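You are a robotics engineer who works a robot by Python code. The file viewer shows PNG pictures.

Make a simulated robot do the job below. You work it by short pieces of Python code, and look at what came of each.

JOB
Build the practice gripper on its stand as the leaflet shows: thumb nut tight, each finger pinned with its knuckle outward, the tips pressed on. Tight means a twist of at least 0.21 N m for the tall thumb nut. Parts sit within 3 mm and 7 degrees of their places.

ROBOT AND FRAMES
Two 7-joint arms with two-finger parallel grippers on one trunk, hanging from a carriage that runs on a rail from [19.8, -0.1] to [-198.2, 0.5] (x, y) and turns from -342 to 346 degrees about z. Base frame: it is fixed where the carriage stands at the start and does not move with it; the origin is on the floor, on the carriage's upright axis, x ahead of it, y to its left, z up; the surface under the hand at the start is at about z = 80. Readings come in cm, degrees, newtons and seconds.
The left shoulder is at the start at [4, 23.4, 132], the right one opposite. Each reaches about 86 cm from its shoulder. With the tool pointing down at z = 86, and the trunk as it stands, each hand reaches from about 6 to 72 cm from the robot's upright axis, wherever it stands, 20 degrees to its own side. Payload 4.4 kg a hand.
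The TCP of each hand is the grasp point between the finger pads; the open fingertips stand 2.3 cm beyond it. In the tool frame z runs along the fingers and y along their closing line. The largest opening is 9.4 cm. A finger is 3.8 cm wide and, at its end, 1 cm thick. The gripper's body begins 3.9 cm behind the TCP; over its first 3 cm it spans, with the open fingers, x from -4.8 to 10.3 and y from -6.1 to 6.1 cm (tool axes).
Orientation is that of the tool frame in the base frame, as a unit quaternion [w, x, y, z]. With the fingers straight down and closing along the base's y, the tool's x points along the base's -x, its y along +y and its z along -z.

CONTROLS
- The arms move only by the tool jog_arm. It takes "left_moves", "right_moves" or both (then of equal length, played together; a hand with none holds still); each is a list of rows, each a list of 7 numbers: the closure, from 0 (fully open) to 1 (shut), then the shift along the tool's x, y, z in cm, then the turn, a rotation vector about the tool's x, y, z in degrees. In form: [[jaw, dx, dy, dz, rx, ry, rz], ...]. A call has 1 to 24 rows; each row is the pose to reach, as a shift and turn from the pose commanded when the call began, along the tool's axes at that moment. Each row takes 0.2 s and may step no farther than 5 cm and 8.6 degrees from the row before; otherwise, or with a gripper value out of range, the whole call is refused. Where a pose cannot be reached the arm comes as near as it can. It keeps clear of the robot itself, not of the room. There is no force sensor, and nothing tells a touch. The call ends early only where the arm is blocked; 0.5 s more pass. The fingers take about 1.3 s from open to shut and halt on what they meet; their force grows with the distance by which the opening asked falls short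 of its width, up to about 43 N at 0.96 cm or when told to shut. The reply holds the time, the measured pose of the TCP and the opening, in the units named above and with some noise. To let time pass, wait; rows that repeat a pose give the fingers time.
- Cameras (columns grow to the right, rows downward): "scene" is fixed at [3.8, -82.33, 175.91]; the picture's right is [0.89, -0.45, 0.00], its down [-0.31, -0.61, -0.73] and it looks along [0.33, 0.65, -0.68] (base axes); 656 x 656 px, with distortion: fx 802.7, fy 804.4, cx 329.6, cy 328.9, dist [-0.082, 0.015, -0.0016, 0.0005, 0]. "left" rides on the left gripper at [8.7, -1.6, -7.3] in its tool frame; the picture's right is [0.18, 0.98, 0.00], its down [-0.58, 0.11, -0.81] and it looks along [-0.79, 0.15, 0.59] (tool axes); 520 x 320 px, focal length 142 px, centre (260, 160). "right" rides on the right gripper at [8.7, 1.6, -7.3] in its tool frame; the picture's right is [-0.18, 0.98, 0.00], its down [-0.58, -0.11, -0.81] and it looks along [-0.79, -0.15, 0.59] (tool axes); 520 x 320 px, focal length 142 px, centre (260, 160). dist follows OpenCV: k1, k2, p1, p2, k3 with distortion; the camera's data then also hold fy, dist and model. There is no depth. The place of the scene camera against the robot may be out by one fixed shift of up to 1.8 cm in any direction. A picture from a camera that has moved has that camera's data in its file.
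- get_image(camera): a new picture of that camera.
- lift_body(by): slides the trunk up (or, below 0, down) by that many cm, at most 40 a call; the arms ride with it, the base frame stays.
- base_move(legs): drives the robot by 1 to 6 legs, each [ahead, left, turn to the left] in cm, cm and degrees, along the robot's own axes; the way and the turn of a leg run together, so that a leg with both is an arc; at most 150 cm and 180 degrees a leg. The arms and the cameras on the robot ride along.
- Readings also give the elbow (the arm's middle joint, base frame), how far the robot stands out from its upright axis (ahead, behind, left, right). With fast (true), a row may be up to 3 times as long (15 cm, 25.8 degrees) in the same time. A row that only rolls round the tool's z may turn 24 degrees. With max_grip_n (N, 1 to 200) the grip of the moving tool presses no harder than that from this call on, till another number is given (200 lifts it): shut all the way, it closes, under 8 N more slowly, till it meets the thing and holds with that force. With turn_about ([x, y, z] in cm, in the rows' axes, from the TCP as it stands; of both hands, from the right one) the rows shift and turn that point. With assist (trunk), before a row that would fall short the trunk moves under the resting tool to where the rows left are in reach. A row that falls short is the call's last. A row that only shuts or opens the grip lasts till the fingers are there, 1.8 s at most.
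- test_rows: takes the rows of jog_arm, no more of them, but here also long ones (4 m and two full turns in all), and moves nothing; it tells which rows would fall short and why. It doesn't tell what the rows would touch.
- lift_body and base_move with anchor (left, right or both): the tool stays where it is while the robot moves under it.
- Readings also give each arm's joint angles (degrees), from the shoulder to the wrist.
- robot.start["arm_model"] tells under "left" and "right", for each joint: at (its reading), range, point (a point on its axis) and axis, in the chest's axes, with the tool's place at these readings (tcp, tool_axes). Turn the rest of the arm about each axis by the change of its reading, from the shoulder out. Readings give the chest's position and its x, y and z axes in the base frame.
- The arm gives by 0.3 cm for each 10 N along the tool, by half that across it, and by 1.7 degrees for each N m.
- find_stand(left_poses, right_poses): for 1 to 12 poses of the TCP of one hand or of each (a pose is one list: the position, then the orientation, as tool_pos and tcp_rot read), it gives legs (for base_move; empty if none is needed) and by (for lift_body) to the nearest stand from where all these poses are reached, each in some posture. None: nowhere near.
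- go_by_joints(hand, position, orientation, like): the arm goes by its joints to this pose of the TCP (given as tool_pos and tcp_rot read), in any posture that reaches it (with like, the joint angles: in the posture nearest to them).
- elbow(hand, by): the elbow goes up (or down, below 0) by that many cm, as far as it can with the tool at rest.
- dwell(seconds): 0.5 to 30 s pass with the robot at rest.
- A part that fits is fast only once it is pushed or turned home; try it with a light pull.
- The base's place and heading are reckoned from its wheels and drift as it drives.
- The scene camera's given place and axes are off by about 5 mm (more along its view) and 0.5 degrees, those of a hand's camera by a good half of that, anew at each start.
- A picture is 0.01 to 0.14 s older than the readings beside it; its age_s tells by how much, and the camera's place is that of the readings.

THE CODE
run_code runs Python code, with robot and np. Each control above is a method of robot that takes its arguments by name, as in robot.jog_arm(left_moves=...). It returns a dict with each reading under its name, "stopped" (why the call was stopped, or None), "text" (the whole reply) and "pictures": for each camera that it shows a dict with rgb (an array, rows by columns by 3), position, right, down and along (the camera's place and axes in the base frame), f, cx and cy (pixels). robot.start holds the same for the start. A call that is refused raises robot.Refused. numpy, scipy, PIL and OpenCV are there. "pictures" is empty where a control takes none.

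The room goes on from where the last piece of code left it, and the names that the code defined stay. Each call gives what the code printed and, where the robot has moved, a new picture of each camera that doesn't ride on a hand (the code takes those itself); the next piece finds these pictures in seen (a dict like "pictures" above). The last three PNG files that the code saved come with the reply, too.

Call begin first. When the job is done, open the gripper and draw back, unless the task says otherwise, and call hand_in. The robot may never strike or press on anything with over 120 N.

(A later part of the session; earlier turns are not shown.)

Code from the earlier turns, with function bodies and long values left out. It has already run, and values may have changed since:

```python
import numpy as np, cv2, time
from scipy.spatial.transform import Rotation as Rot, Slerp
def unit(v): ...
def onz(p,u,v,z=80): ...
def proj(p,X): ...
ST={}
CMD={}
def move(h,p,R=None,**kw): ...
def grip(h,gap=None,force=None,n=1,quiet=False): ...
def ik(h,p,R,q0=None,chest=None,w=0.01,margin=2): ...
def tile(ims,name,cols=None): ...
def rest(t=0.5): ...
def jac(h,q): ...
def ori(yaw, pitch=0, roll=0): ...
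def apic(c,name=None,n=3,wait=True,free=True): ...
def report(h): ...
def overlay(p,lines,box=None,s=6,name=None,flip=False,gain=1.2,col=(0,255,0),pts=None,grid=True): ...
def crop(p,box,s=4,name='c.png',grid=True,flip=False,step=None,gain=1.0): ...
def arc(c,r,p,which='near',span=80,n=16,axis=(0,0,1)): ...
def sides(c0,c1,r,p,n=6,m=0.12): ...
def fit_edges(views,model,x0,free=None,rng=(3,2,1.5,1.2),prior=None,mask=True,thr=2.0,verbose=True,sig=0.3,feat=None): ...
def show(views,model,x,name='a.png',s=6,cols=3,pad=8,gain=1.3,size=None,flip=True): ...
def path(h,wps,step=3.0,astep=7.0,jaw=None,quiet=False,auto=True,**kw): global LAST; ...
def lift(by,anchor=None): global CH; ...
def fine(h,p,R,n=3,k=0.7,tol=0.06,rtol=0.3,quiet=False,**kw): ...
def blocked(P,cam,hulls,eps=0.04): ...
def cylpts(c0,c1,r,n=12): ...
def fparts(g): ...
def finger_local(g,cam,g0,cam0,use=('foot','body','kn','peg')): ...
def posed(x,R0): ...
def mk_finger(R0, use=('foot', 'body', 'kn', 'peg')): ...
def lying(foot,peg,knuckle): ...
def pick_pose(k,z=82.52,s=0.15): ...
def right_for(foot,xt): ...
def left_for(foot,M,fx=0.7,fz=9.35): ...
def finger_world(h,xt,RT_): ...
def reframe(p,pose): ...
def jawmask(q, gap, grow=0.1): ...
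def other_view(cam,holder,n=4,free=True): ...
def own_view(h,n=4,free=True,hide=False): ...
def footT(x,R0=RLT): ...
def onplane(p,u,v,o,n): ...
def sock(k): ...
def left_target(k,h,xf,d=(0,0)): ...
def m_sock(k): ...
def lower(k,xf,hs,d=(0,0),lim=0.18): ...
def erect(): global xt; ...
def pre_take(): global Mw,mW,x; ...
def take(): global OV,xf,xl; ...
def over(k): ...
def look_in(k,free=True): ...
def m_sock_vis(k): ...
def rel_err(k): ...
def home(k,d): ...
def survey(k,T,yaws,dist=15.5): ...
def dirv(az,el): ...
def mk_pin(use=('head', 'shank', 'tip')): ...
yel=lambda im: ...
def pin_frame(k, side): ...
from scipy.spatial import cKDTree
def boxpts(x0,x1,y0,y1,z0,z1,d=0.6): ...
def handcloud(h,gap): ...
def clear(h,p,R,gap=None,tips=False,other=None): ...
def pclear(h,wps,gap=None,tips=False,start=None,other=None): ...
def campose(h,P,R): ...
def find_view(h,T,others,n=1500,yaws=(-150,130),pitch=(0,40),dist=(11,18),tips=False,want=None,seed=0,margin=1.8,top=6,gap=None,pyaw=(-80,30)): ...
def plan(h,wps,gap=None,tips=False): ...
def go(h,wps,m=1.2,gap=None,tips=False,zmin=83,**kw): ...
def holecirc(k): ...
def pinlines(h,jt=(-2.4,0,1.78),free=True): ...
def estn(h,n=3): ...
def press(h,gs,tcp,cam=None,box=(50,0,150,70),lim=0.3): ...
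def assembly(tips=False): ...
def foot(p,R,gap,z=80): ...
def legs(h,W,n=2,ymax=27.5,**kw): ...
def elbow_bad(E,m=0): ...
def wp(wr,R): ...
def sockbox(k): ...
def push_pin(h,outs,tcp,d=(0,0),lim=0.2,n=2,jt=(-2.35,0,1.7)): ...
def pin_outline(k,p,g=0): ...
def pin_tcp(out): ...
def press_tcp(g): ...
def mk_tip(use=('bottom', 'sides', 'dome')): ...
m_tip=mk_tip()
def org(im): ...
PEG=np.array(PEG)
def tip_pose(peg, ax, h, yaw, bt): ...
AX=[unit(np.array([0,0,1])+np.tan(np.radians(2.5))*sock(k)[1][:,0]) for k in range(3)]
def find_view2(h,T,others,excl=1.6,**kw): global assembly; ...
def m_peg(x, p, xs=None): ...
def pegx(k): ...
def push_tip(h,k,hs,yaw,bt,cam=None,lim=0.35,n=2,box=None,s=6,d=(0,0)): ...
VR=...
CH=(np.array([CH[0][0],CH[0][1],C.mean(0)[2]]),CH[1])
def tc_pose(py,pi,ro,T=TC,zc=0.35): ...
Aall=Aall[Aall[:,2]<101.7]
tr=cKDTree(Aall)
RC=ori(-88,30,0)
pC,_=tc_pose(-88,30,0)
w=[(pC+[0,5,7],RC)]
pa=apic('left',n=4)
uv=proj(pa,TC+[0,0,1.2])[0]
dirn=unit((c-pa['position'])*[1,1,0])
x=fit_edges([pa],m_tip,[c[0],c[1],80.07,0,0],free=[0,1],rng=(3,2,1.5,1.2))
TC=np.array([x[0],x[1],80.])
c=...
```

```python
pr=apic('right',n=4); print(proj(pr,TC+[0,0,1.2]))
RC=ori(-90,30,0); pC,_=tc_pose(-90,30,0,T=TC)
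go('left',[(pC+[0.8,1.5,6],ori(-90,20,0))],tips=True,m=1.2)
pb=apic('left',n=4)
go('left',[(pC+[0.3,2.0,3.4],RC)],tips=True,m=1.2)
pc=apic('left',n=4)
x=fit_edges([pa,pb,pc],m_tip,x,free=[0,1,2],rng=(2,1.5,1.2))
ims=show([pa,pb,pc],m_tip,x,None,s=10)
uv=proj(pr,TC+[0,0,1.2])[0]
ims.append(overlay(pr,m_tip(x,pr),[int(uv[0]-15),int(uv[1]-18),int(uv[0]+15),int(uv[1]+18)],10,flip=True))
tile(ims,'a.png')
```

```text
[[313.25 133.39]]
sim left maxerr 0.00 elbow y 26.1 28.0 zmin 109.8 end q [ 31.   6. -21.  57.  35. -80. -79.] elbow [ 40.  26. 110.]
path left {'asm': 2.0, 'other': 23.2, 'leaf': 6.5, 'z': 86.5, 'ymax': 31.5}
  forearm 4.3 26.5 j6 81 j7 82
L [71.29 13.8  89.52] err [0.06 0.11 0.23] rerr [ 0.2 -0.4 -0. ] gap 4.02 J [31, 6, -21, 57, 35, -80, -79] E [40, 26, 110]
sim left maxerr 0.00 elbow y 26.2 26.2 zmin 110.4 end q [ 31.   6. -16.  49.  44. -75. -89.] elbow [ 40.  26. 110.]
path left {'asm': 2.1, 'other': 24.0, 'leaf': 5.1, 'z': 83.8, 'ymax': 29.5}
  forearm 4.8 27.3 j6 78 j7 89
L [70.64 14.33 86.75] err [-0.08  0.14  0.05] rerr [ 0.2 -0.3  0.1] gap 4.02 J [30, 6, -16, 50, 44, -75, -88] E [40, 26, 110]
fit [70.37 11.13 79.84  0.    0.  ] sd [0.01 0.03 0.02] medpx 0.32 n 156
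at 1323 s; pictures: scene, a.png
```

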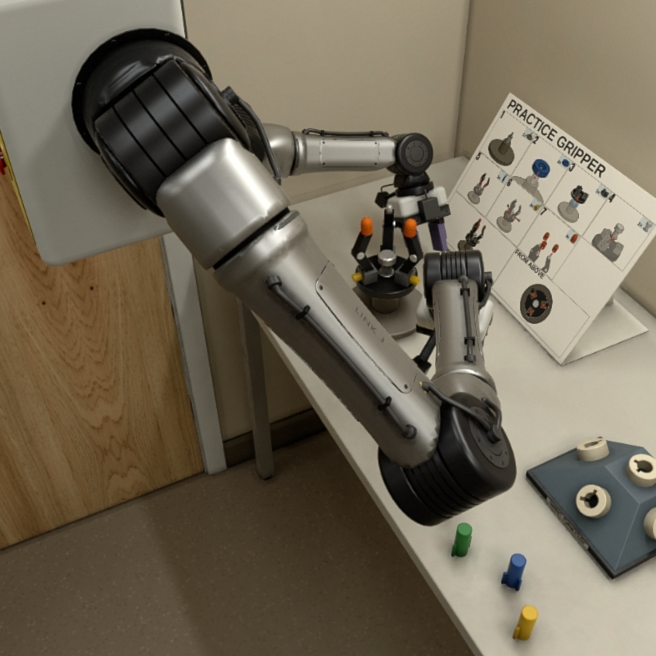

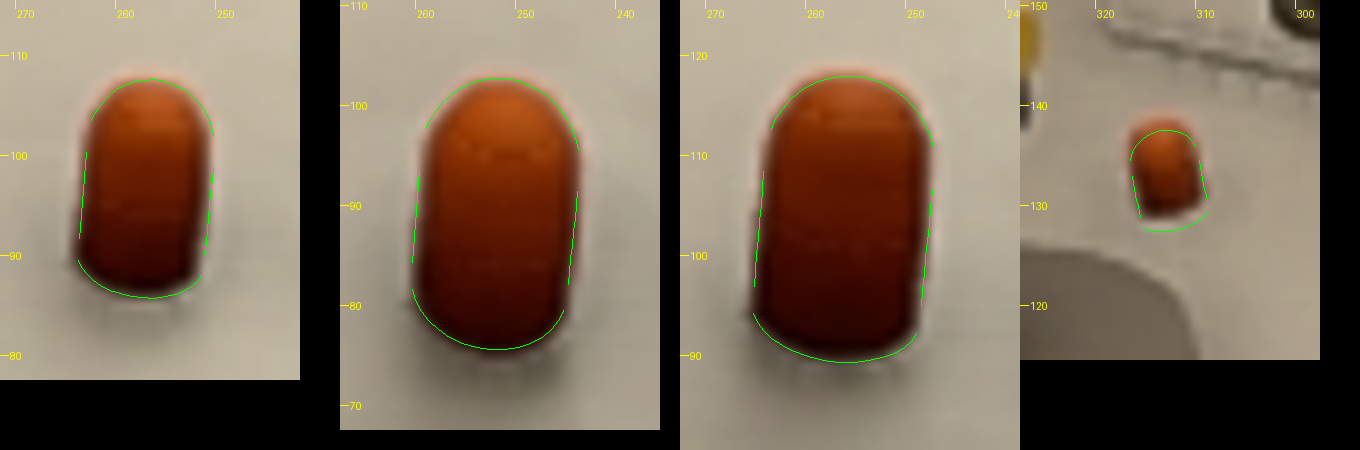

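```python
x=fit_edges([pa,pb,pc,pr],m_tip,[70.37,11.45,80.03,0,0],free=[0,1],rng=(2,1.5,1.2))
TC=np.array([x[0],x[1],80.])
pC,_=tc_pose(-90,30,0,T=TC); print(pC,clear('left',pC,RC,gap=3.2,tips=True))
grip('left',3.2,quiet=True)
fine('left',pC+[0,1.0,2.0],RC,step=1.0)
move('left',pC+[0,0.3,0.7],RC,step=0.7)
move('left',pC,RC,step=0.5)
pd_=apic('left',n=4)
grip('left',None,force=30)
Pg,Rg=estn('left'); BL=Rg.T@(TC-Pg); AL=Rg.T@[0,0,1]; print('bottom in tool',BL,'axis',AL); BL[1]=0
move('left',pC+[0.3,1.0,3.5],RC,step=1.0)
po=own_view('left')
i1=overlay(pd_,m_tip([*TC,0,0],pd_),(230,100,290,175),8,flip=True,gain=1.5)
i2=crop(po,(230,100,290,175),8,None,flip=True,gain=1.5)
tile([i1,i2],'a.png')
```

```text
fit [70.37 11.33 80.03  0.    0.  ] sd [0.01 0.01] medpx 0.49 n 208
[70.37 12.13 83.29] {'asm': 0.9, 'other': 24.3, 'leaf': 3.4, 'z': 80.3, 'ymax': 27.5}
L [70.38 13.11 85.34] err [ 0.01 -0.03  0.05] rerr [0.5 0.  0.2] gap 3.21 J [31, 4, -17, 46, 43, -73, -89] E [40, 25, 111]
L [70.4  12.44 84.09] err [0.03 0.01 0.1 ] rerr [0.5 0.  0.1] gap 3.21 J [32, 3, -17, 41, 43, -70, -91] E [41, 24, 111]
L [70.38 12.19 83.28] err [ 0.01  0.05 -0.02] rerr [0.5 0.2 0.1] gap 3.21 J [33, 2, -17, 38, 43, -68, -92] E [41, 24, 111]
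L [70.44 12.13 83.33] err [ 0.07 -0.    0.04] rerr [ 0.6  0.1 -0.4] gap 1.78 J [34, 2, -17, 38, 43, -69, -93] E [41, 24, 112]
bottom in tool [ 0.94 -0.06  3.29] axis [-0.49 -0.   -0.87]
L [70.79 13.17 86.78] err [ 0.12  0.04 -0.01] rerr [ 0.5  0.1 -0.4] gap 1.78 J [31, 5, -17, 49, 43, -75, -88] E [40, 26, 111]
at 1333 s; pictures: scene, a.png
```

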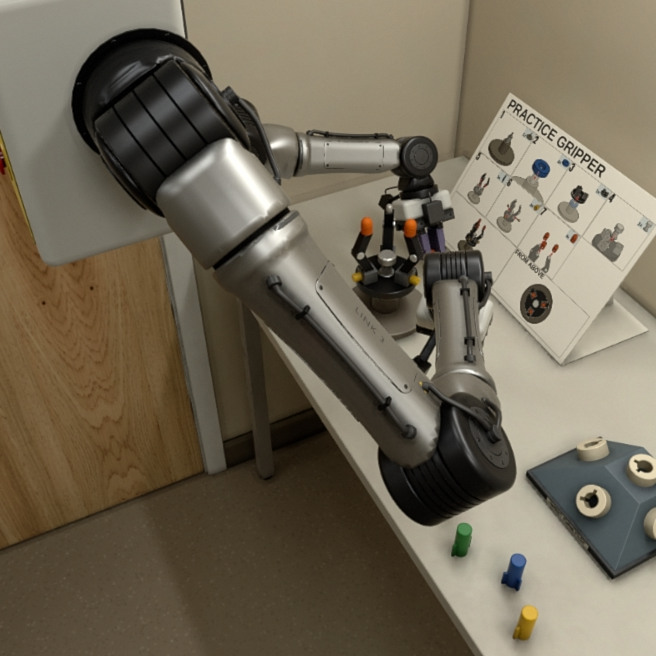

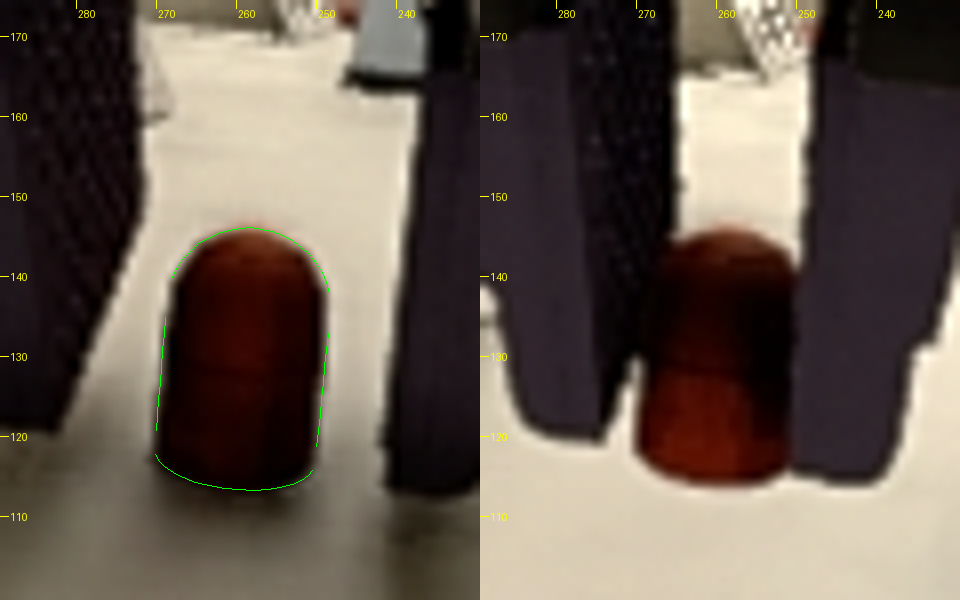

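```python
go('left',[(pC+[0,5,7],RC),(np.array([67,22,94.]),ori(-75,30,0))],tips=True,m=1.2)
lift(9); rest(1); print(ST['chest position'])
PITCH=29.6
def tip_pose(peg,ax,h,yaw,bt):
    R0=ori(yaw,PITCH,0); rv=np.cross([0,0,1],ax); R=Rot.from_rotvec(rv).as_matrix()@R0
    return peg+h*ax-R@bt,R
AX[0]=unit(np.array([0,0,1])+np.tan(np.radians(2.1))*sock(0)[1][:,0])
w=[(np.array([62,19,106.]),ori(-45,30,0)),tip_pose(PEG[0],AX[0],2.5,-32,BL)]
plan('left',w)
legs('left',w,n=1,ymax=31)
v=VR[5]
go('right',[(v[0]+[-1.5,-4.5,1],v[1]),v],m=1.5,tips=True)
pr0=apic('right',n=4); pl0=apic('left',n=4)
x=fit_edges([pr0,pl0],m_peg,pegx(0),free=[0,1,2],rng=(2.5,1.5,1.2,1.0))
ims=[]
for p in(pr0,pl0):
    uv=proj(p,PEG[0])[0]; b=[int(uv[0]-30),int(max(0,uv[1]-25)),int(uv[0]+30),int(uv[1]+45)]
    ims.append(overlay(p,m_peg(x,p),b,10,flip=True,gain=1.3))
tile(ims,'a.png')
```

```text
sim left maxerr 0.00 elbow y 27.3 32.2 zmin 107.4 end q [ 18.  14.  -8.  80.  44. -86. -69.] elbow [ 32.  32. 107.]
path left {'asm': 1.8, 'other': 24.6, 'leaf': 5.9, 'z': 85.0, 'ymax': 37.0}
  forearm 6.7 29.1 j6 86 j7 86
L [67.14 22.08 93.99] err [ 0.14  0.08 -0.01] rerr [ 0.5  0.1 -0.2] gap 1.78 J [18, 14, -8, 80, 43, -86, -70] E [33, 32, 108]
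chest [14.02, -0.06, 149.99] [ 14.04   0.01 149.97]
[14.04, -0.06, 149.99]
sim left maxerr 0.00 elbow y 20.3 31.1 zmin 112.7 end q [  1.  -4.  -7. 106.  10. -82. -24.] elbow [ 22.  20. 113.]
path left {'asm': 3.0, 'other': 15.8, 'leaf': 20.3, 'z': 100.8, 'ymax': 35.9}
  forearm 15.6 22.0 j6 85 j7 63
L [ 62.05  19.21 106.05] err [0.05 0.21 0.05] rerr [ 0.4  0.2 -0. ] gap 1.78 J [5, 0, 2, 103, 21, -87, -44] E [24, 24, 113]
L [ 60.16  11.99 105.77] err [0.03 0.14 0.01] rerr [ 0.1 -0.  -0.3] gap 1.78 J [1, -10, -2, 106, 7, -83, -31] E [22, 16, 113]
sim right maxerr 0.00 elbow y -45.6 -37.2 zmin 118.8 end q [ 24.  25. -59.  85.  70. -32.   3.] elbow [ 34. -37. 119.]
path right {'asm': 3.0, 'other': 7.4, 'leaf': 21.6, 'z': 96.5, 'ymax': 0.3}
  forearm 14.5 15.3 j6 62 j7 20
R [ 60.59  -2.7  100.53] err [-0.05 -0.15 -0.  ] rerr [-0.   0.1  0.3] gap 0.75 J [24, 26, -58, 85, 70, -33, 2] E [34, -37, 119]
fit [60.64 11.18 99.96  1.13  1.77] sd [0.01 0.01 0.01] medpx 0.13 n 46
at 1344 s; pictures: scene, a.png
```

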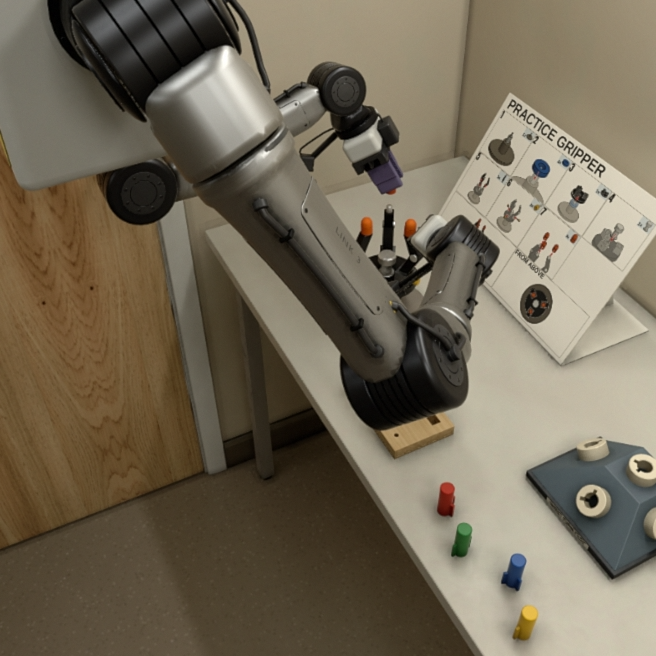

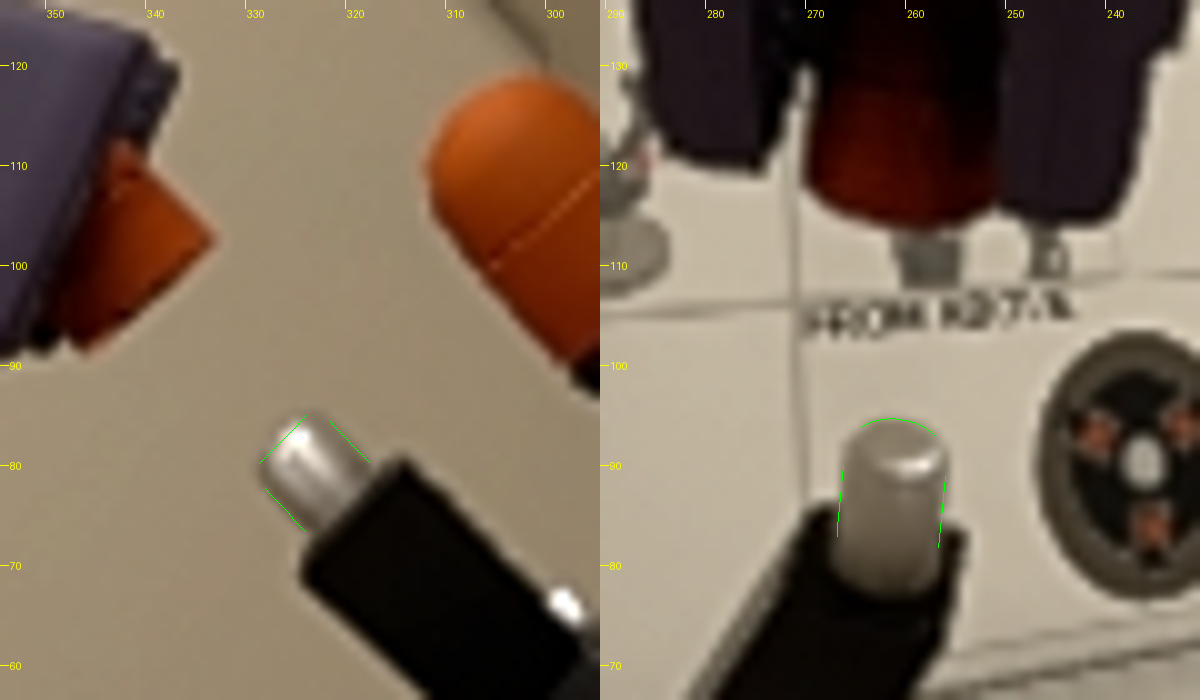

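```python
PEG[0]=x[:3]
fine('left',*tip_pose(PEG[0],AX[0],0.7,-32,BL),step=1.0)
pr=apic('right',n=5); pl=apic('left',n=5)
x=fit_edges([pl,pr],m_peg,pegx(0),free=[0,1,2],rng=(1.5,1.2,1.0))
P,R=estn('left'); B=P+R@BL; a=R@AL
xt0=[*B,np.degrees(np.arctan(a[0]/a[2])),np.degrees(np.arctan(a[1]/a[2]))]
print('tip by pose',np.round(xt0,2))
def m_rim(x,p,xs=None):
    B=np.array(x[:3]); a=unit(np.array([np.tan(np.radians(x[3])),np.tan(np.radians(x[4])),1.0]))
    L=[arc(B,0.92,p,'near' if p['cam']=='left' or p['position'][2]>B[2] else 'far',60,14,a)]
    S=sides(B,B+0.5*a,0.92,p,4,0.25)
    return L+S
xt=fit_edges([pl,pr],m_rim,xt0,free=[0,1,2],rng=(2,1.5,1.2),mask=False,feat=org)
print('offset of tip from the peg axis',((xt[:3]-x[:3])-AX[0]*((xt[:3]-x[:3])@AX[0])).round(2))
ims=[]
for p in(pr,pl):
    uv=proj(p,PEG[0])[0]; b=[int(uv[0]-20),int(max(0,uv[1]-15)),int(uv[0]+25),int(uv[1]+30)]
    ims.append(overlay(p,m_peg(x,p)+m_rim(xt,p),b,14,flip=True,gain=1.3))
tile(ims,'a.png')
```

```text
L [ 60.02  11.72 103.96] err [-0.01 -0.01 -0.02] rerr [0.2 0.  0.1] gap 1.78 J [0, -10, -2, 104, 6, -80, -31] E [21, 17, 113]
fit [60.63 11.17 99.95  1.13  1.77] sd [0.01 0.01 0.01] medpx 0.11 n 46
tip by pose [ 60.66  11.14 100.7    0.91   1.67]
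fit [ 60.8   11.18 100.71   0.91   1.67] sd [0.02 0.02 0.01] medpx 0.23 n 41
offset of tip from the peg axis [ 0.16 -0.02 -0.  ]
at 1348 s; pictures: scene, a.png
```

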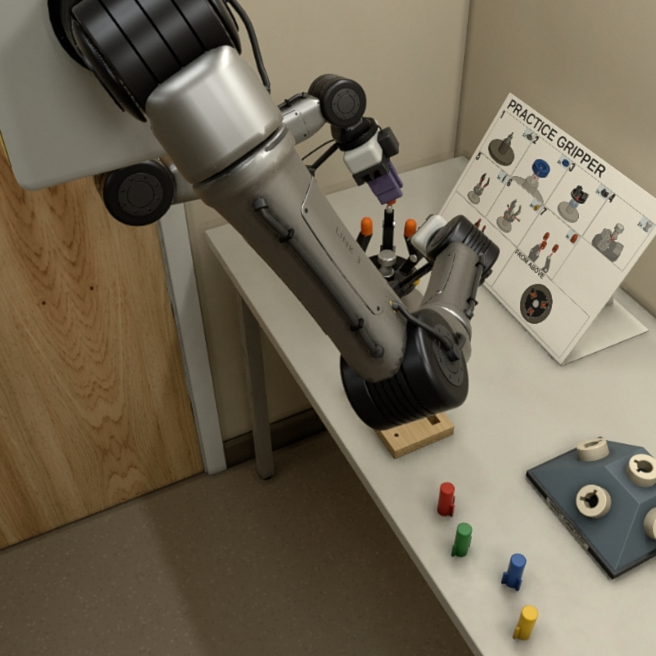

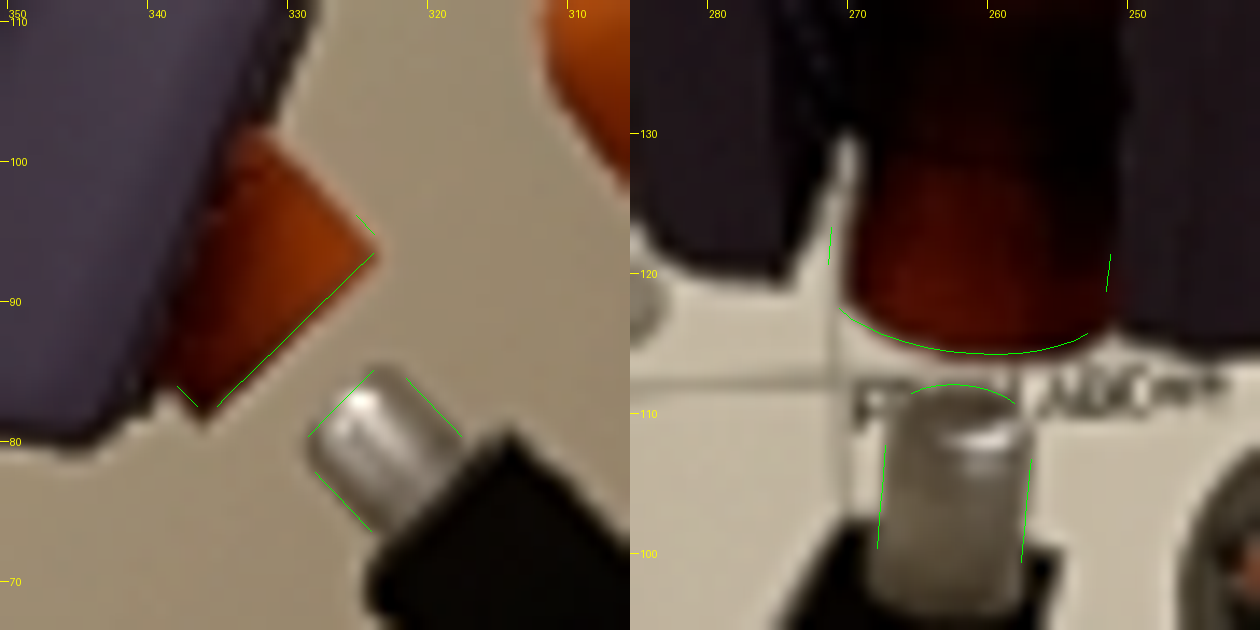

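```python
PEG[0]=[60.63,11.17,99.95]; D=(0.0,0.05)
BOX=(305,62,350,107)
ims=push_tip('left',0,[0.2,-0.05,-0.3,-0.55,-0.8],-32,BL,'right',box=BOX,lim=0.3,d=D,s=8)
tile(ims,'a.png',3)
```

```text
h 0.20 err [-0.06  0.01 -0.03] rerr [0.1 0.  0.2] rim at 0.17 off [-0.06  0.07] gap 1.78
h -0.05 err [-0.04  0.04 -0.06] rerr [0.2 0.  0.2] rim at -0.11 off [-0.04  0.1 ] gap 1.78
h -0.30 err [-0.04  0.02  0.04] rerr [ 0.1 -0.   0.2] rim at -0.25 off [-0.03  0.08] gap 1.78
h -0.55 err [-0.01 -0.01  0.02] rerr [ 0.2 -0.   0.2] rim at -0.53 off [-0.01  0.05] gap 1.78
h -0.80 err [0.02 0.04 0.21] rerr [ 0.1 -0.1  0.2] rim at -0.58 off [0.03 0.09] gap 1.78
at 1356 s; pictures: scene, a.png
```

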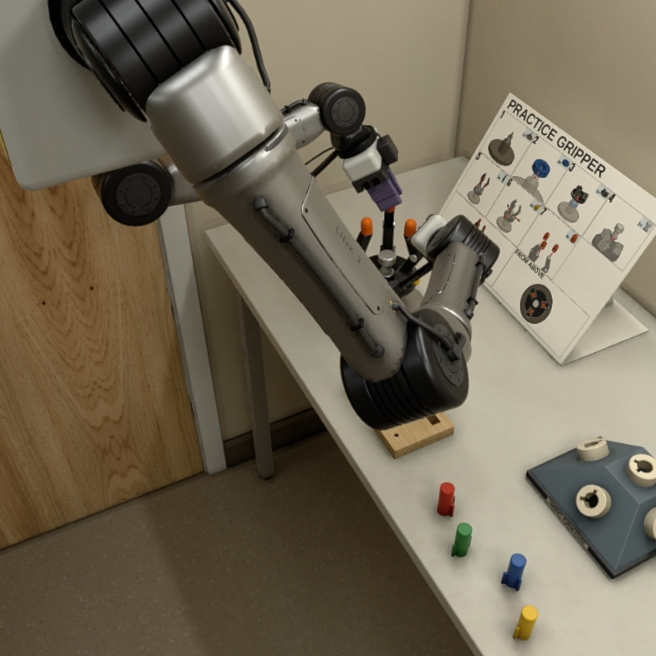

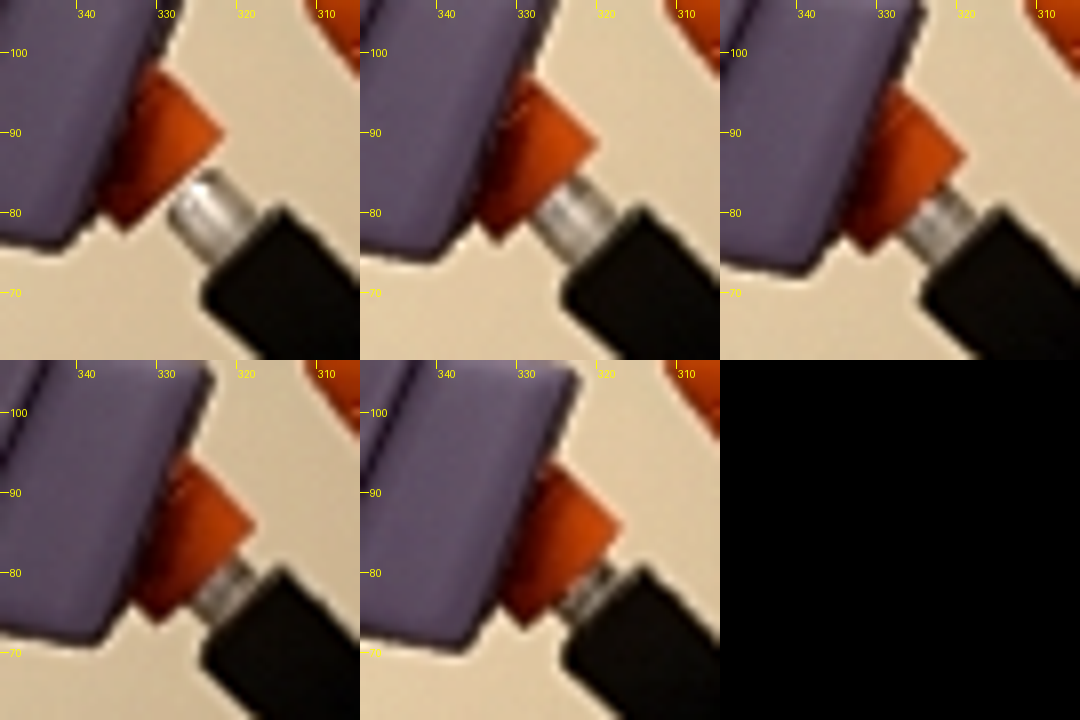

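```python
grip('left',None,force=42)
ims=push_tip('left',0,[-1.05,-1.3,-1.5,-1.7,-1.85],-32,BL,'right',box=BOX,lim=0.62,d=D,s=8)
ims+=push_tip('left',0,[-1.3,-1.0],-32,BL,'right',box=BOX,lim=0.9,d=D,s=8)[1:]
tile(ims,'a.png',3)
```

```text
L [ 60.05  11.77 102.66] err [0.05 0.04 0.19] rerr [0.2 0.3 0.1] gap 1.77 J [0, -10, -2, 102, 7, -78, -32] E [21, 17, 113]
h -1.05 err [ 0.   -0.02  0.32] rerr [0.2 0.1 0.1] rim at -0.73 off [-0.01  0.03] gap 1.77
h -1.30 err [-0.06 -0.03  0.24] rerr [0.1 0.2 0.2] rim at -1.06 off [-0.07  0.02] gap 1.77
h -1.50 err [0.06 0.02 0.38] rerr [0.1 0.  0.1] rim at -1.12 off [0.05 0.07] gap 1.77
h -1.70 err [ 0.04 -0.03  0.55] rerr [ 0.1 -0.1  0.1] rim at -1.15 off [0.03 0.01] gap 1.77
h -1.85 err [ 0.12 -0.02  0.72] rerr [-0.  -0.1  0.2] rim at -1.13 off [0.12 0.01] gap 1.77
resistance
h -1.30 err [-0.09 -0.03  0.16] rerr [0.2 0.2 0.1] rim at -1.14 off [-0.1   0.03] gap 1.77
h -1.00 err [-0.05 -0.09  0.  ] rerr [0.3 0.4 0.1] rim at -1.01 off [-0.07 -0.02] gap 1.77
at 1367 s; pictures: scene, a.png
```

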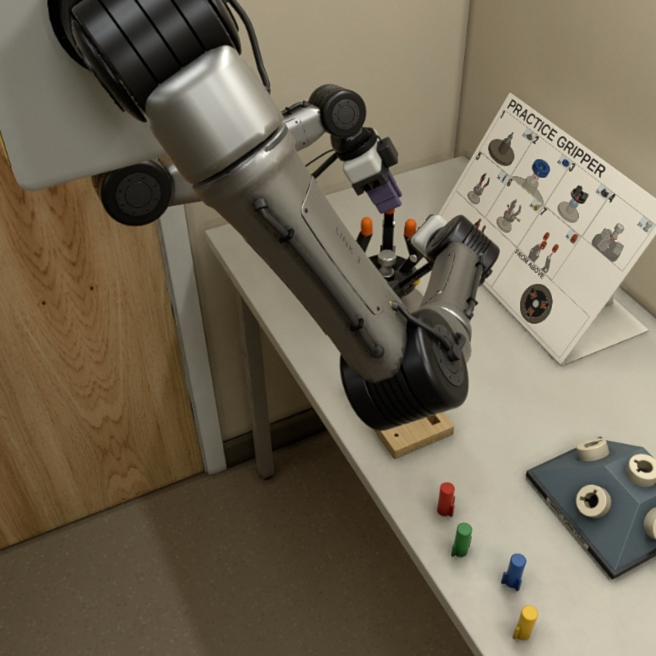

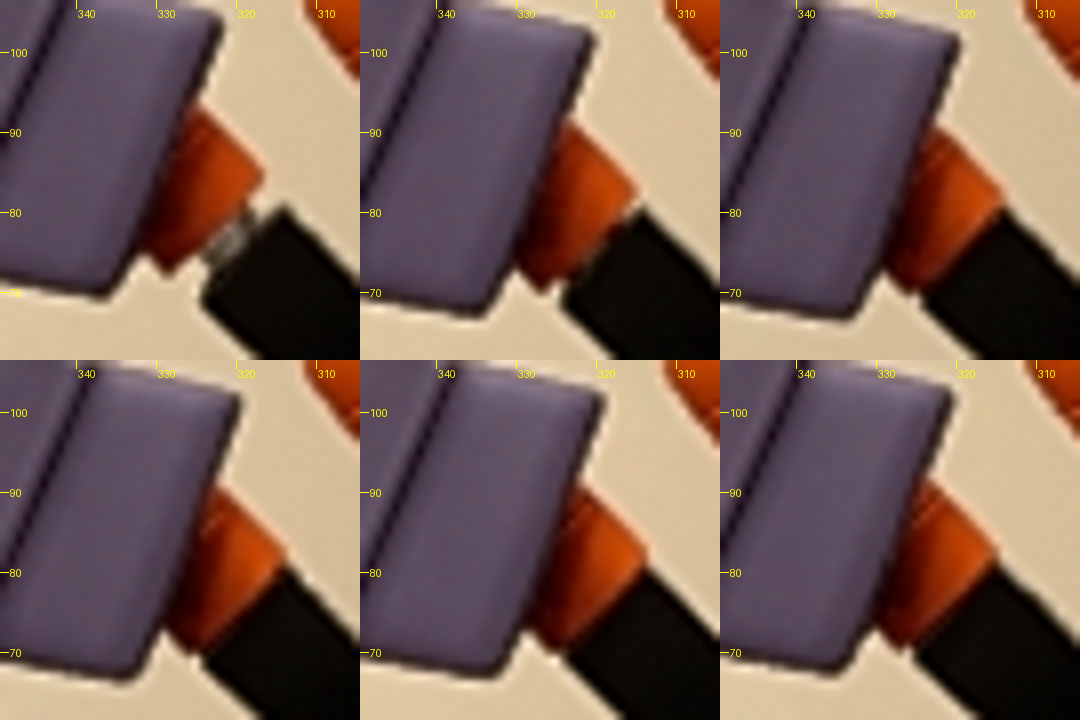

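```python
push_tip('left',0,[-1.4,-1.8,-1.25],-32,BL,None,lim=0.9,d=D)
grip('left',3.2)
move('left',*tip_pose(PEG[0],AX[0],4.0,-32,BL),step=1.0)
pr=apic('right',n=5); pl=apic('left',n=5)
i1=crop(pr,(250,0,410,130),6,None,flip=True,gain=1.4)
i2=crop(pl,(180,0,320,130),6,None,flip=True,gain=1.4)
tile([i1,i2],'a.png')
```

```text
h -1.40 err [ 0.08 -0.08  0.27] rerr [0.2 0.1 0.1] rim at -1.14 off [ 0.07 -0.03] gap 1.77
h -1.80 err [ 0.04 -0.03  0.59] rerr [ 0.  -0.1  0.1] rim at -1.21 off [ 0.04 -0.  ] gap 1.77
h -1.25 err [-0.    0.04  0.14] rerr [0.3 0.1 0.1] rim at -1.11 off [-0.01  0.1 ] gap 1.77
L [ 60.    11.78 102.01] err [ 0.02  0.06 -0.02] rerr [0.2 0.1 0.2] gap 3.27 J [0, -10, -2, 101, 7, -77, -32] E [21, 17, 113]
L [ 60.14  11.73 107.19] err [ 0.05 -0.1  -0.08] rerr [0.2 0.2 0.2] gap 3.27 J [1, -8, -5, 108, 7, -85, -27] E [22, 18, 113]
at 1375 s; pictures: scene, a.png
```

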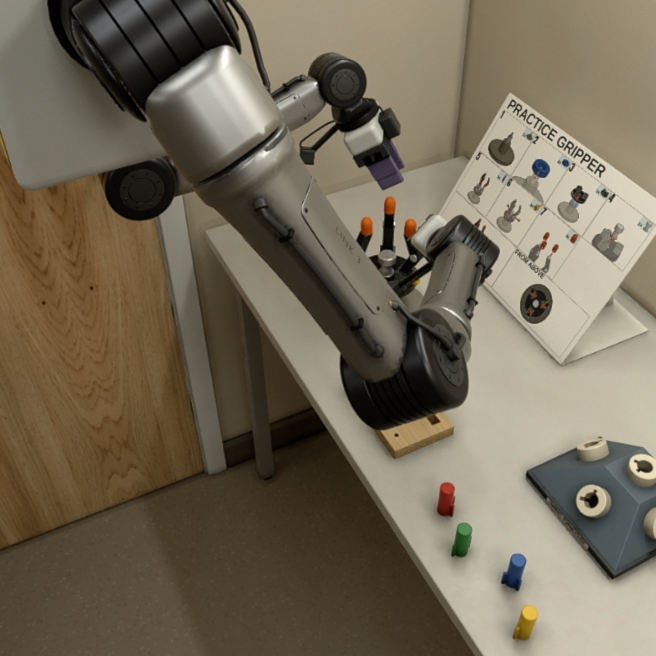

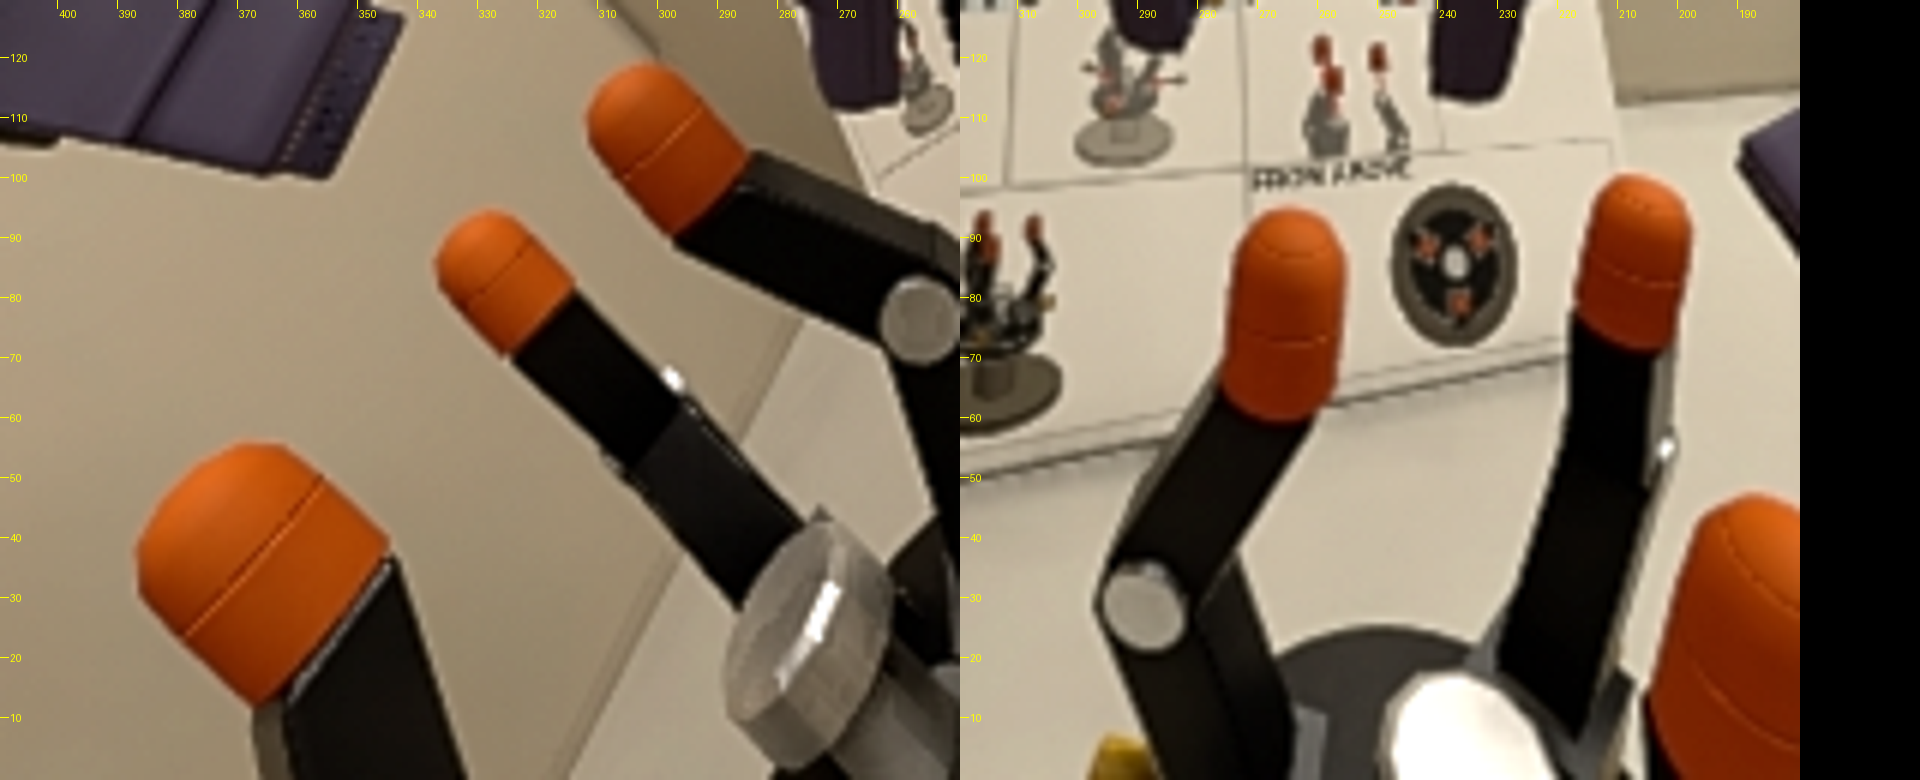

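```python
go('right',[(np.array([57,-9,101.]),ori(70,45,-35))],tips=True,m=1.5)
go('left',[(np.array([55,20,106.]),ori(-40,30,0))],tips=True,m=1.0)
grip('left',0.7,quiet=True)
def pinT(k):
    H_,e_,R_=pin_frame(k,1); return H_,e_,np.cross([0,0,1],e_)
VV={}
for h,k,sg,yaws,py in(('left',0,1,(-100,40),(-70,40)),('left',1,-1,(-130,20),(-70,30)),('right',2,-1,(-30,110),(-10,80)),('right',1,1,(0,130),(-10,90))):
    H_,e_,t_=pinT(k); T=np.array([H_+0.3*e_+0.7*sg*t_,H_+1.3*e_+0.7*sg*t_])
    o='left' if h=='right' else 'right'
    print(h,k)
    VV[h,k]=find_view2(h,T,[CMD[o]],excl=2.0,n=9000,yaws=yaws,pitch=(10,60),pyaw=py,dist=(10,18),gap=0.7,top=4,margin=2.5,want=sg*t_+0.25*e_+[0,0,0.3],tips=True)
```

```text
sim right maxerr 0.00 elbow y -43.1 -39.2 zmin 119.4 end q [ 23.  36. -60.  96.  60. -38.   4.] elbow [ 32. -43. 121.]
path right {'asm': 4.3, 'other': 8.9, 'leaf': 22.5, 'z': 97.0, 'ymax': -1.2}
  forearm 16.5 17.2 j6 38 j7 4
R [ 56.85  -9.24 100.93] err [-0.15 -0.24 -0.07] rerr [-0.1  0.1 -0.2] gap 0.75 J [22, 36, -60, 97, 60, -38, 4] E [32, -43, 121]
sim left maxerr 0.00 elbow y 19.8 24.9 zmin 112.4 end q [ -6.   2.   1. 115.  21. -85. -38.] elbow [ 17.  25. 112.]
path left {'asm': 3.0, 'other': 13.9, 'leaf': 26.9, 'z': 103.1, 'ymax': 32.0}
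  forearm 15.7 22.1 j6 86 j7 38
L [ 54.95  19.91 106.1 ] err [-0.05 -0.09  0.1 ] rerr [0.1 0.3 0.2] gap 3.27 J [-6, 3, 1, 115, 21, -86, -37] E [17, 25, 113]
left 0
505 candidates
0 d 11.0 [64.55 18.98 92.12] (-55, 59, 77) dir [-0.67  0.56  0.49] uv [259.  37.] q [ 12.  -7.  27.  63.  51. -69. -24.] E [ 29.  20. 114.]
1 d 11.1 [62.27 20.23 92.19] (-33, 51, 69) dir [-0.81  0.32  0.49] uv [236.  31.] q [  4. -14.  27.  78.  38. -55. -11.] E [ 23.  16. 114.]
2 d 11.2 [64.95 17.93 92.45] (-64, 55, 73) dir [-0.61  0.62  0.5 ] uv [255.  50.] q [ 15.  -5.  23.  60.  47. -73. -28.] E [ 30.  21. 115.]
3 d 11.4 [60.86 21.37 89.33] (-29, 52, 67) dir [-0.91  0.37  0.19] uv [176.  39.] q [  3. -13.  29.  73.  43. -49. -17.] E [ 23.  16. 113.]
left 1
248 candidates
0 d 12.2 [47.14  7.41 93.19] (-55, 52, -54) dir [-0.53  0.83  0.2 ] uv [307.  71.] q [ -6.  26. -43.  95.  40. -24. -84.] E [ 17.  38. 115.]
1 d 12.8 [55.7  18.5  91.99] (-34, 33, 44) dir [-0.64  0.66  0.4 ] uv [134.  27.] q [ -5. -13.  15.  91.  16. -62. -14.] E [ 18.  16. 113.]
2 d 12.8 [46.87  9.45 91.53] (-66, 52, -55) dir [-0.34  0.94  0.07] uv [317.  94.] q [ -14.    9.  -15.   90.   58.  -50. -132.] E [ 12.  29. 113.]
3 d 12.9 [46.37  7.1  92.01] (-44, 44, -65) dir [-0.61  0.74  0.28] uv [320.  79.] q [-11.  19. -37.  97.  16. -34. -76.] E [ 14.  34. 114.]
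right 2
655 candidates
0 d 10.8 [63.65 -3.   89.85] (63, 58, -84) dir [-0.68 -0.62  0.39] uv [287.  61.] q [ 18.   9. -39.  54.  90. -32.  -3.] E [ 32. -27. 115.]
1 d 10.8 [66.23 -2.02 91.31] (78, 53, -83) dir [-0.38 -0.74  0.55] uv [270.  34.] q [ 28.   6. -42.  44.  89. -45. -10.] E [ 38. -25. 118.]
2 d 11.2 [64.16 -3.54 89.25] (74, 58, -103) dir [-0.47 -0.7   0.54] uv [275.  43.] q [ 23.   6. -37.  43.  94. -44.   3.] E [ 35. -26. 117.]
3 d 11.3 [64.83 -2.83 90.72] (66, 57, -58) dir [-0.57 -0.8   0.16] uv [313.  64.] q [ 21.   9. -40.  52.  90. -34. -29.] E [ 34. -27. 116.]
right 1
394 candidates
0 d 11.3 [46.96  9.07 92.26] (50, 56, 75) dir [-0.45 -0.85  0.27] uv [227.  62.] q [  9.  12. -70.  82. -22. -23. -32.] E [ 25. -29. 113.]
1 d 12.2 [45.11  9.81 90.11] (23, 33, 102) dir [-0.63 -0.59  0.51] uv [180.  57.] q [  29.    5. -100.   79.   -5.  -62.  -20.] E [ 36. -24. 117.]
2 d 12.5 [46.52  6.49 92.38] (82, 52, 38) dir [-0.31 -0.95  0.04] uv [188.  93.] q [  37.   19. -102.   81.   34.   -9.  -34.] E [ 39. -33. 120.]
3 d 12.6 [46.2   9.75 92.78] (42, 44, 71) dir [-0.6  -0.7   0.39] uv [208.  58.] q [ 19.  12. -84.  85. -15. -45. -16.] E [ 31. -28. 115.]
at 1378 s; pictures: scene
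```

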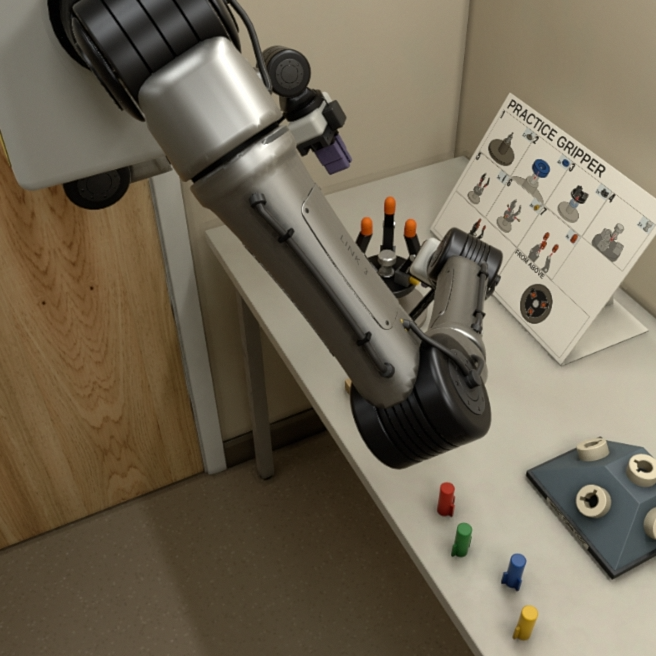

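```python
SV={0:[],1:[],2:[]}
v=VV['left',0][1]
go('left',[(np.array([58,24,98.]),ori(-35,45,45)),(v[0]+[0,2,0],v[1]),v],tips=True,m=1.8); SV[0].append(apic('left',n=5))
v=VV['left',0][3]; go('left',[v],tips=True,m=1.8); SV[0].append(apic('left',n=5))
v=VV['right',2][0]
go('right',[(v[0]+[-1,-4,4],v[1]),v],tips=True,m=1.8); SV[2].append(apic('right',n=5))
v=VV['right',2][3]; go('right',[v],tips=True,m=1.8); SV[2].append(apic('right',n=5))
ims=[]
for k in(0,2):
    for p in SV[k]:
        H_,e_,t_=pinT(k); uv=proj(p,H_+0.4*e_)[0]
        ims.append(overlay(p,pin_outline(k,p),[int(uv[0]-32),int(max(0,uv[1]-28)),int(uv[0]+32),int(uv[1]+28)],9,flip=True,gain=1.9))
tile(ims,'a.png',2)
```

```text
sim left maxerr 0.00 elbow y 15.0 24.3 zmin 112.4 end q [  4. -15.  29.  78.  37. -56. -13.] elbow [ 24.  15. 114.]
path left {'asm': 3.2, 'other': 20.4, 'leaf': 16.5, 'z': 88.8, 'ymax': 37.6}
  forearm 11.5 26.5 j6 83 j7 35
L [62.24 20.13 92.22] err [-0.03 -0.1   0.04] rerr [-0.   0.3  0.4] gap 0.7 J [2, -12, 23, 78, 39, -53, -7] E [22, 17, 113]
sim left maxerr 0.00 elbow y 17.4 17.7 zmin 113.0 end q [  1. -11.  24.  74.  45. -47. -14.] elbow [ 22.  18. 113.]
path left {'asm': 3.8, 'other': 21.3, 'leaf': 16.1, 'z': 85.8, 'ymax': 34.6}
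  forearm 12.2 28.0 j6 50 j7 14
L [60.67 21.42 89.41] err [-0.19  0.05  0.09] rerr [0.3 0.2 0.1] gap 0.7 J [1, -11, 24, 74, 44, -47, -13] E [22, 18, 113]
sim right maxerr 0.01 elbow y -42.2 -28.2 zmin 115.8 end q [ 20.  11. -45.  54.  95. -29.  -3.] elbow [ 33. -28. 116.]
path right {'asm': 2.6, 'other': 14.4, 'leaf': 13.9, 'z': 86.4, 'ymax': 0.2}
  forearm 12.1 24.6 j6 36 j7 11
R [63.54 -3.14 89.8 ] err [-0.11 -0.14 -0.05] rerr [0.  0.  0.2] gap 0.75 J [20, 11, -45, 54, 96, -29, -4] E [33, -28, 116]
sim right maxerr 0.01 elbow y -28.1 -27.9 zmin 115.9 end q [ 22.  10. -45.  52.  94. -32. -29.] elbow [ 34. -28. 116.]
path right {'asm': 2.7, 'other': 15.0, 'leaf': 12.7, 'z': 86.2, 'ymax': 0.2}
  forearm 12.0 24.8 j6 32 j7 29
R [64.71 -2.95 90.75] err [-0.12 -0.13  0.03] rerr [-0.1  0.1  0.1] gap 0.75 J [22, 10, -45, 53, 93, -32, -29] E [34, -28, 116]
at 1388 s; pictures: scene, a.png
```

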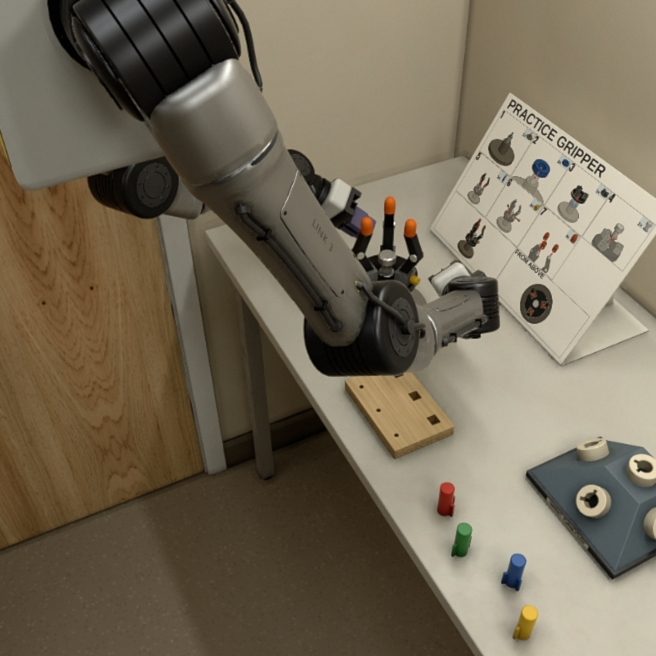

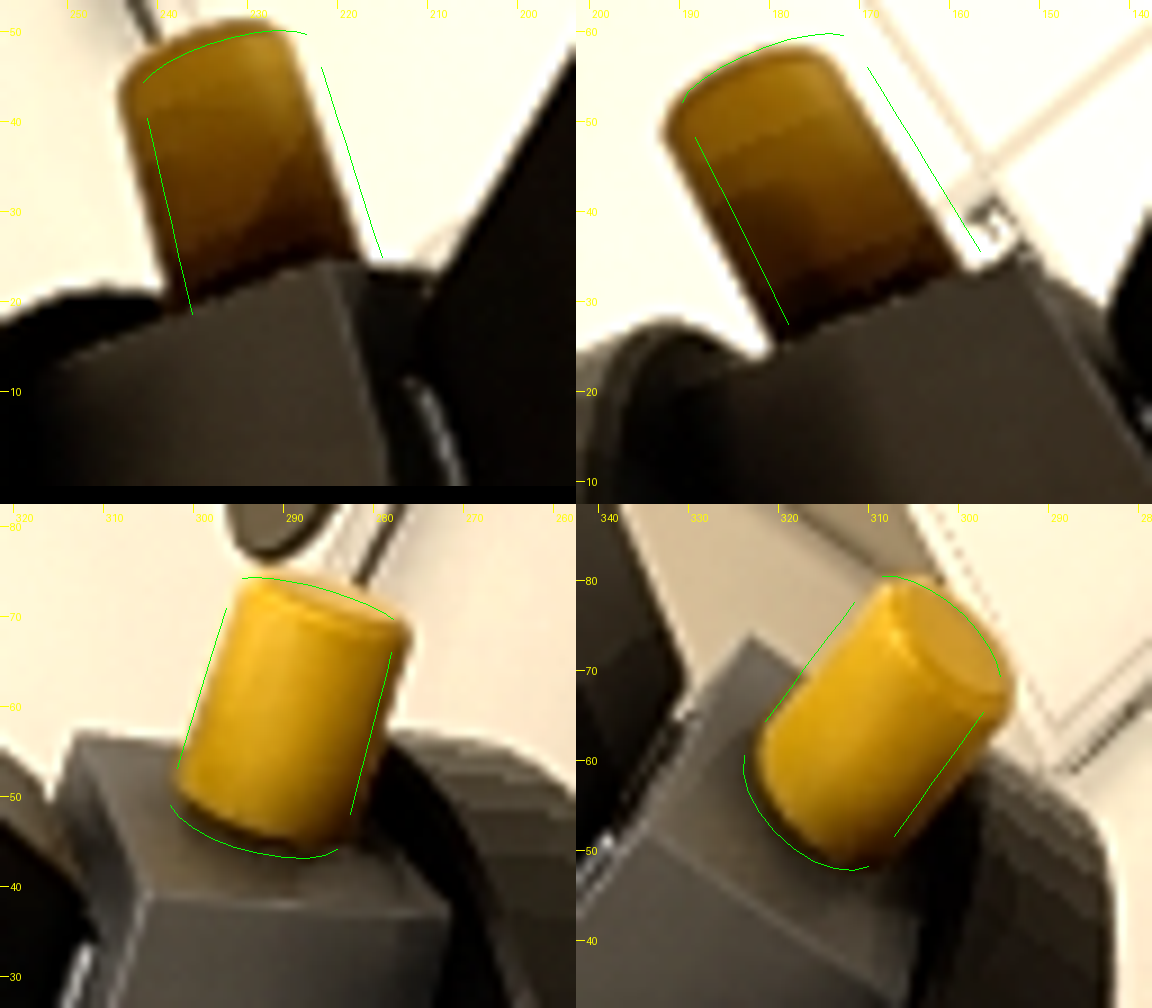

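```python
v=VV['left',1][1]
go('left',[(np.array([57,22,92.]),ori(-32,42,55)),v],tips=True,m=1.8); SV[1].append(apic('left',n=5))
w=[(np.array([58,-7,92.]),ori(70,55,-50)),(np.array([50,-3,92.]),ori(75,52,-10)),(np.array([47,3,92.]),ori(75,52,20))]
r=plan('right',w,tips=True)
if r['asm']>1.8 and r['other']>2 and r['z']>84.5 and r['err']<0.1:
    path('right',w); SV[1].append(apic('right',n=5))
ims=[]
for k in range(3):
    H_,e_,t_=pinT(k); az=np.degrees(np.arctan2(-e_[1],-e_[0]))
    x=fit_edges(SV[k],mk_pin(('head',)),[*(H_-[0,0,0.1]),az,0],rng=(3,2,1.5),prior=[.3,.3,.3,4,4],mask=False,feat=yel)
    print(k,'out,tang,z',((x[:3]-H_)@np.array([e_,t_,[0,0,1]]).T).round(2),'yaw %.1f tilt %.1f'%(x[3]-az,x[4]))
    if k==1:
        for p in SV[k]:
            uv=proj(p,H_+0.4*e_)[0]
            ims.append(overlay(p,pin_outline(k,p),[int(uv[0]-32),int(max(0,uv[1]-28)),int(uv[0]+32),int(uv[1]+28)],9,flip=True,gain=1.9))
tile(ims,'a.png',2)
```

```text
sim left maxerr 0.00 elbow y 17.3 18.2 zmin 112.8 end q [ -6. -10.  12.  91.  18. -61. -11.] elbow [ 17.  17. 113.]
path left {'asm': 3.2, 'other': 15.9, 'leaf': 17.6, 'z': 87.1, 'ymax': 34.7}
  forearm 10.3 23.0 j6 61 j7 12
L [55.56 18.52 91.94] err [-0.14  0.02 -0.05] rerr [0.1 0.1 0.1] gap 0.7 J [-6, -10, 11, 91, 17, -61, -10] E [17, 17, 113]
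sim right maxerr 0.00 elbow y -37.1 -30.6 zmin 115.3 end q [ 13.  21. -66.  84.  54. -24. -60.] elbow [ 27. -34. 115.]
path right {'asm': 3.2, 'other': 7.9, 'leaf': 13.9, 'z': 86.1, 'ymax': 6.0}
  forearm 13.6 18.5 j6 32 j7 60
R [46.77  2.78 92.06] err [-0.23 -0.22  0.06] rerr [-0.1  0.1 -0. ] gap 0.75 J [13, 22, -67, 85, 54, -24, -59] E [27, -35, 115]
fit [  61.14   11.84   89.97 -125.71    2.94] sd [0.06 0.02 0.02 3.23 1.21] medpx 0.25 n 51
0 out,tang,z [-0.03 -0.05 -0.16] yaw -3.3 tilt 2.9
fit [53.75  7.84 90.05 -3.58  1.69] sd [0.01 0.02 0.02 2.01 1.36] medpx 0.29 n 64
1 out,tang,z [-0.06  0.18 -0.08] yaw -1.2 tilt 1.7
fit [ 60.84   3.61  90.06 117.7    3.81] sd [0.03 0.03 0.02 1.22 1.08] medpx 0.30 n 77
2 out,tang,z [-0.03  0.1  -0.07] yaw 0.1 tilt 3.8
at 1394 s; pictures: scene, a.png
```

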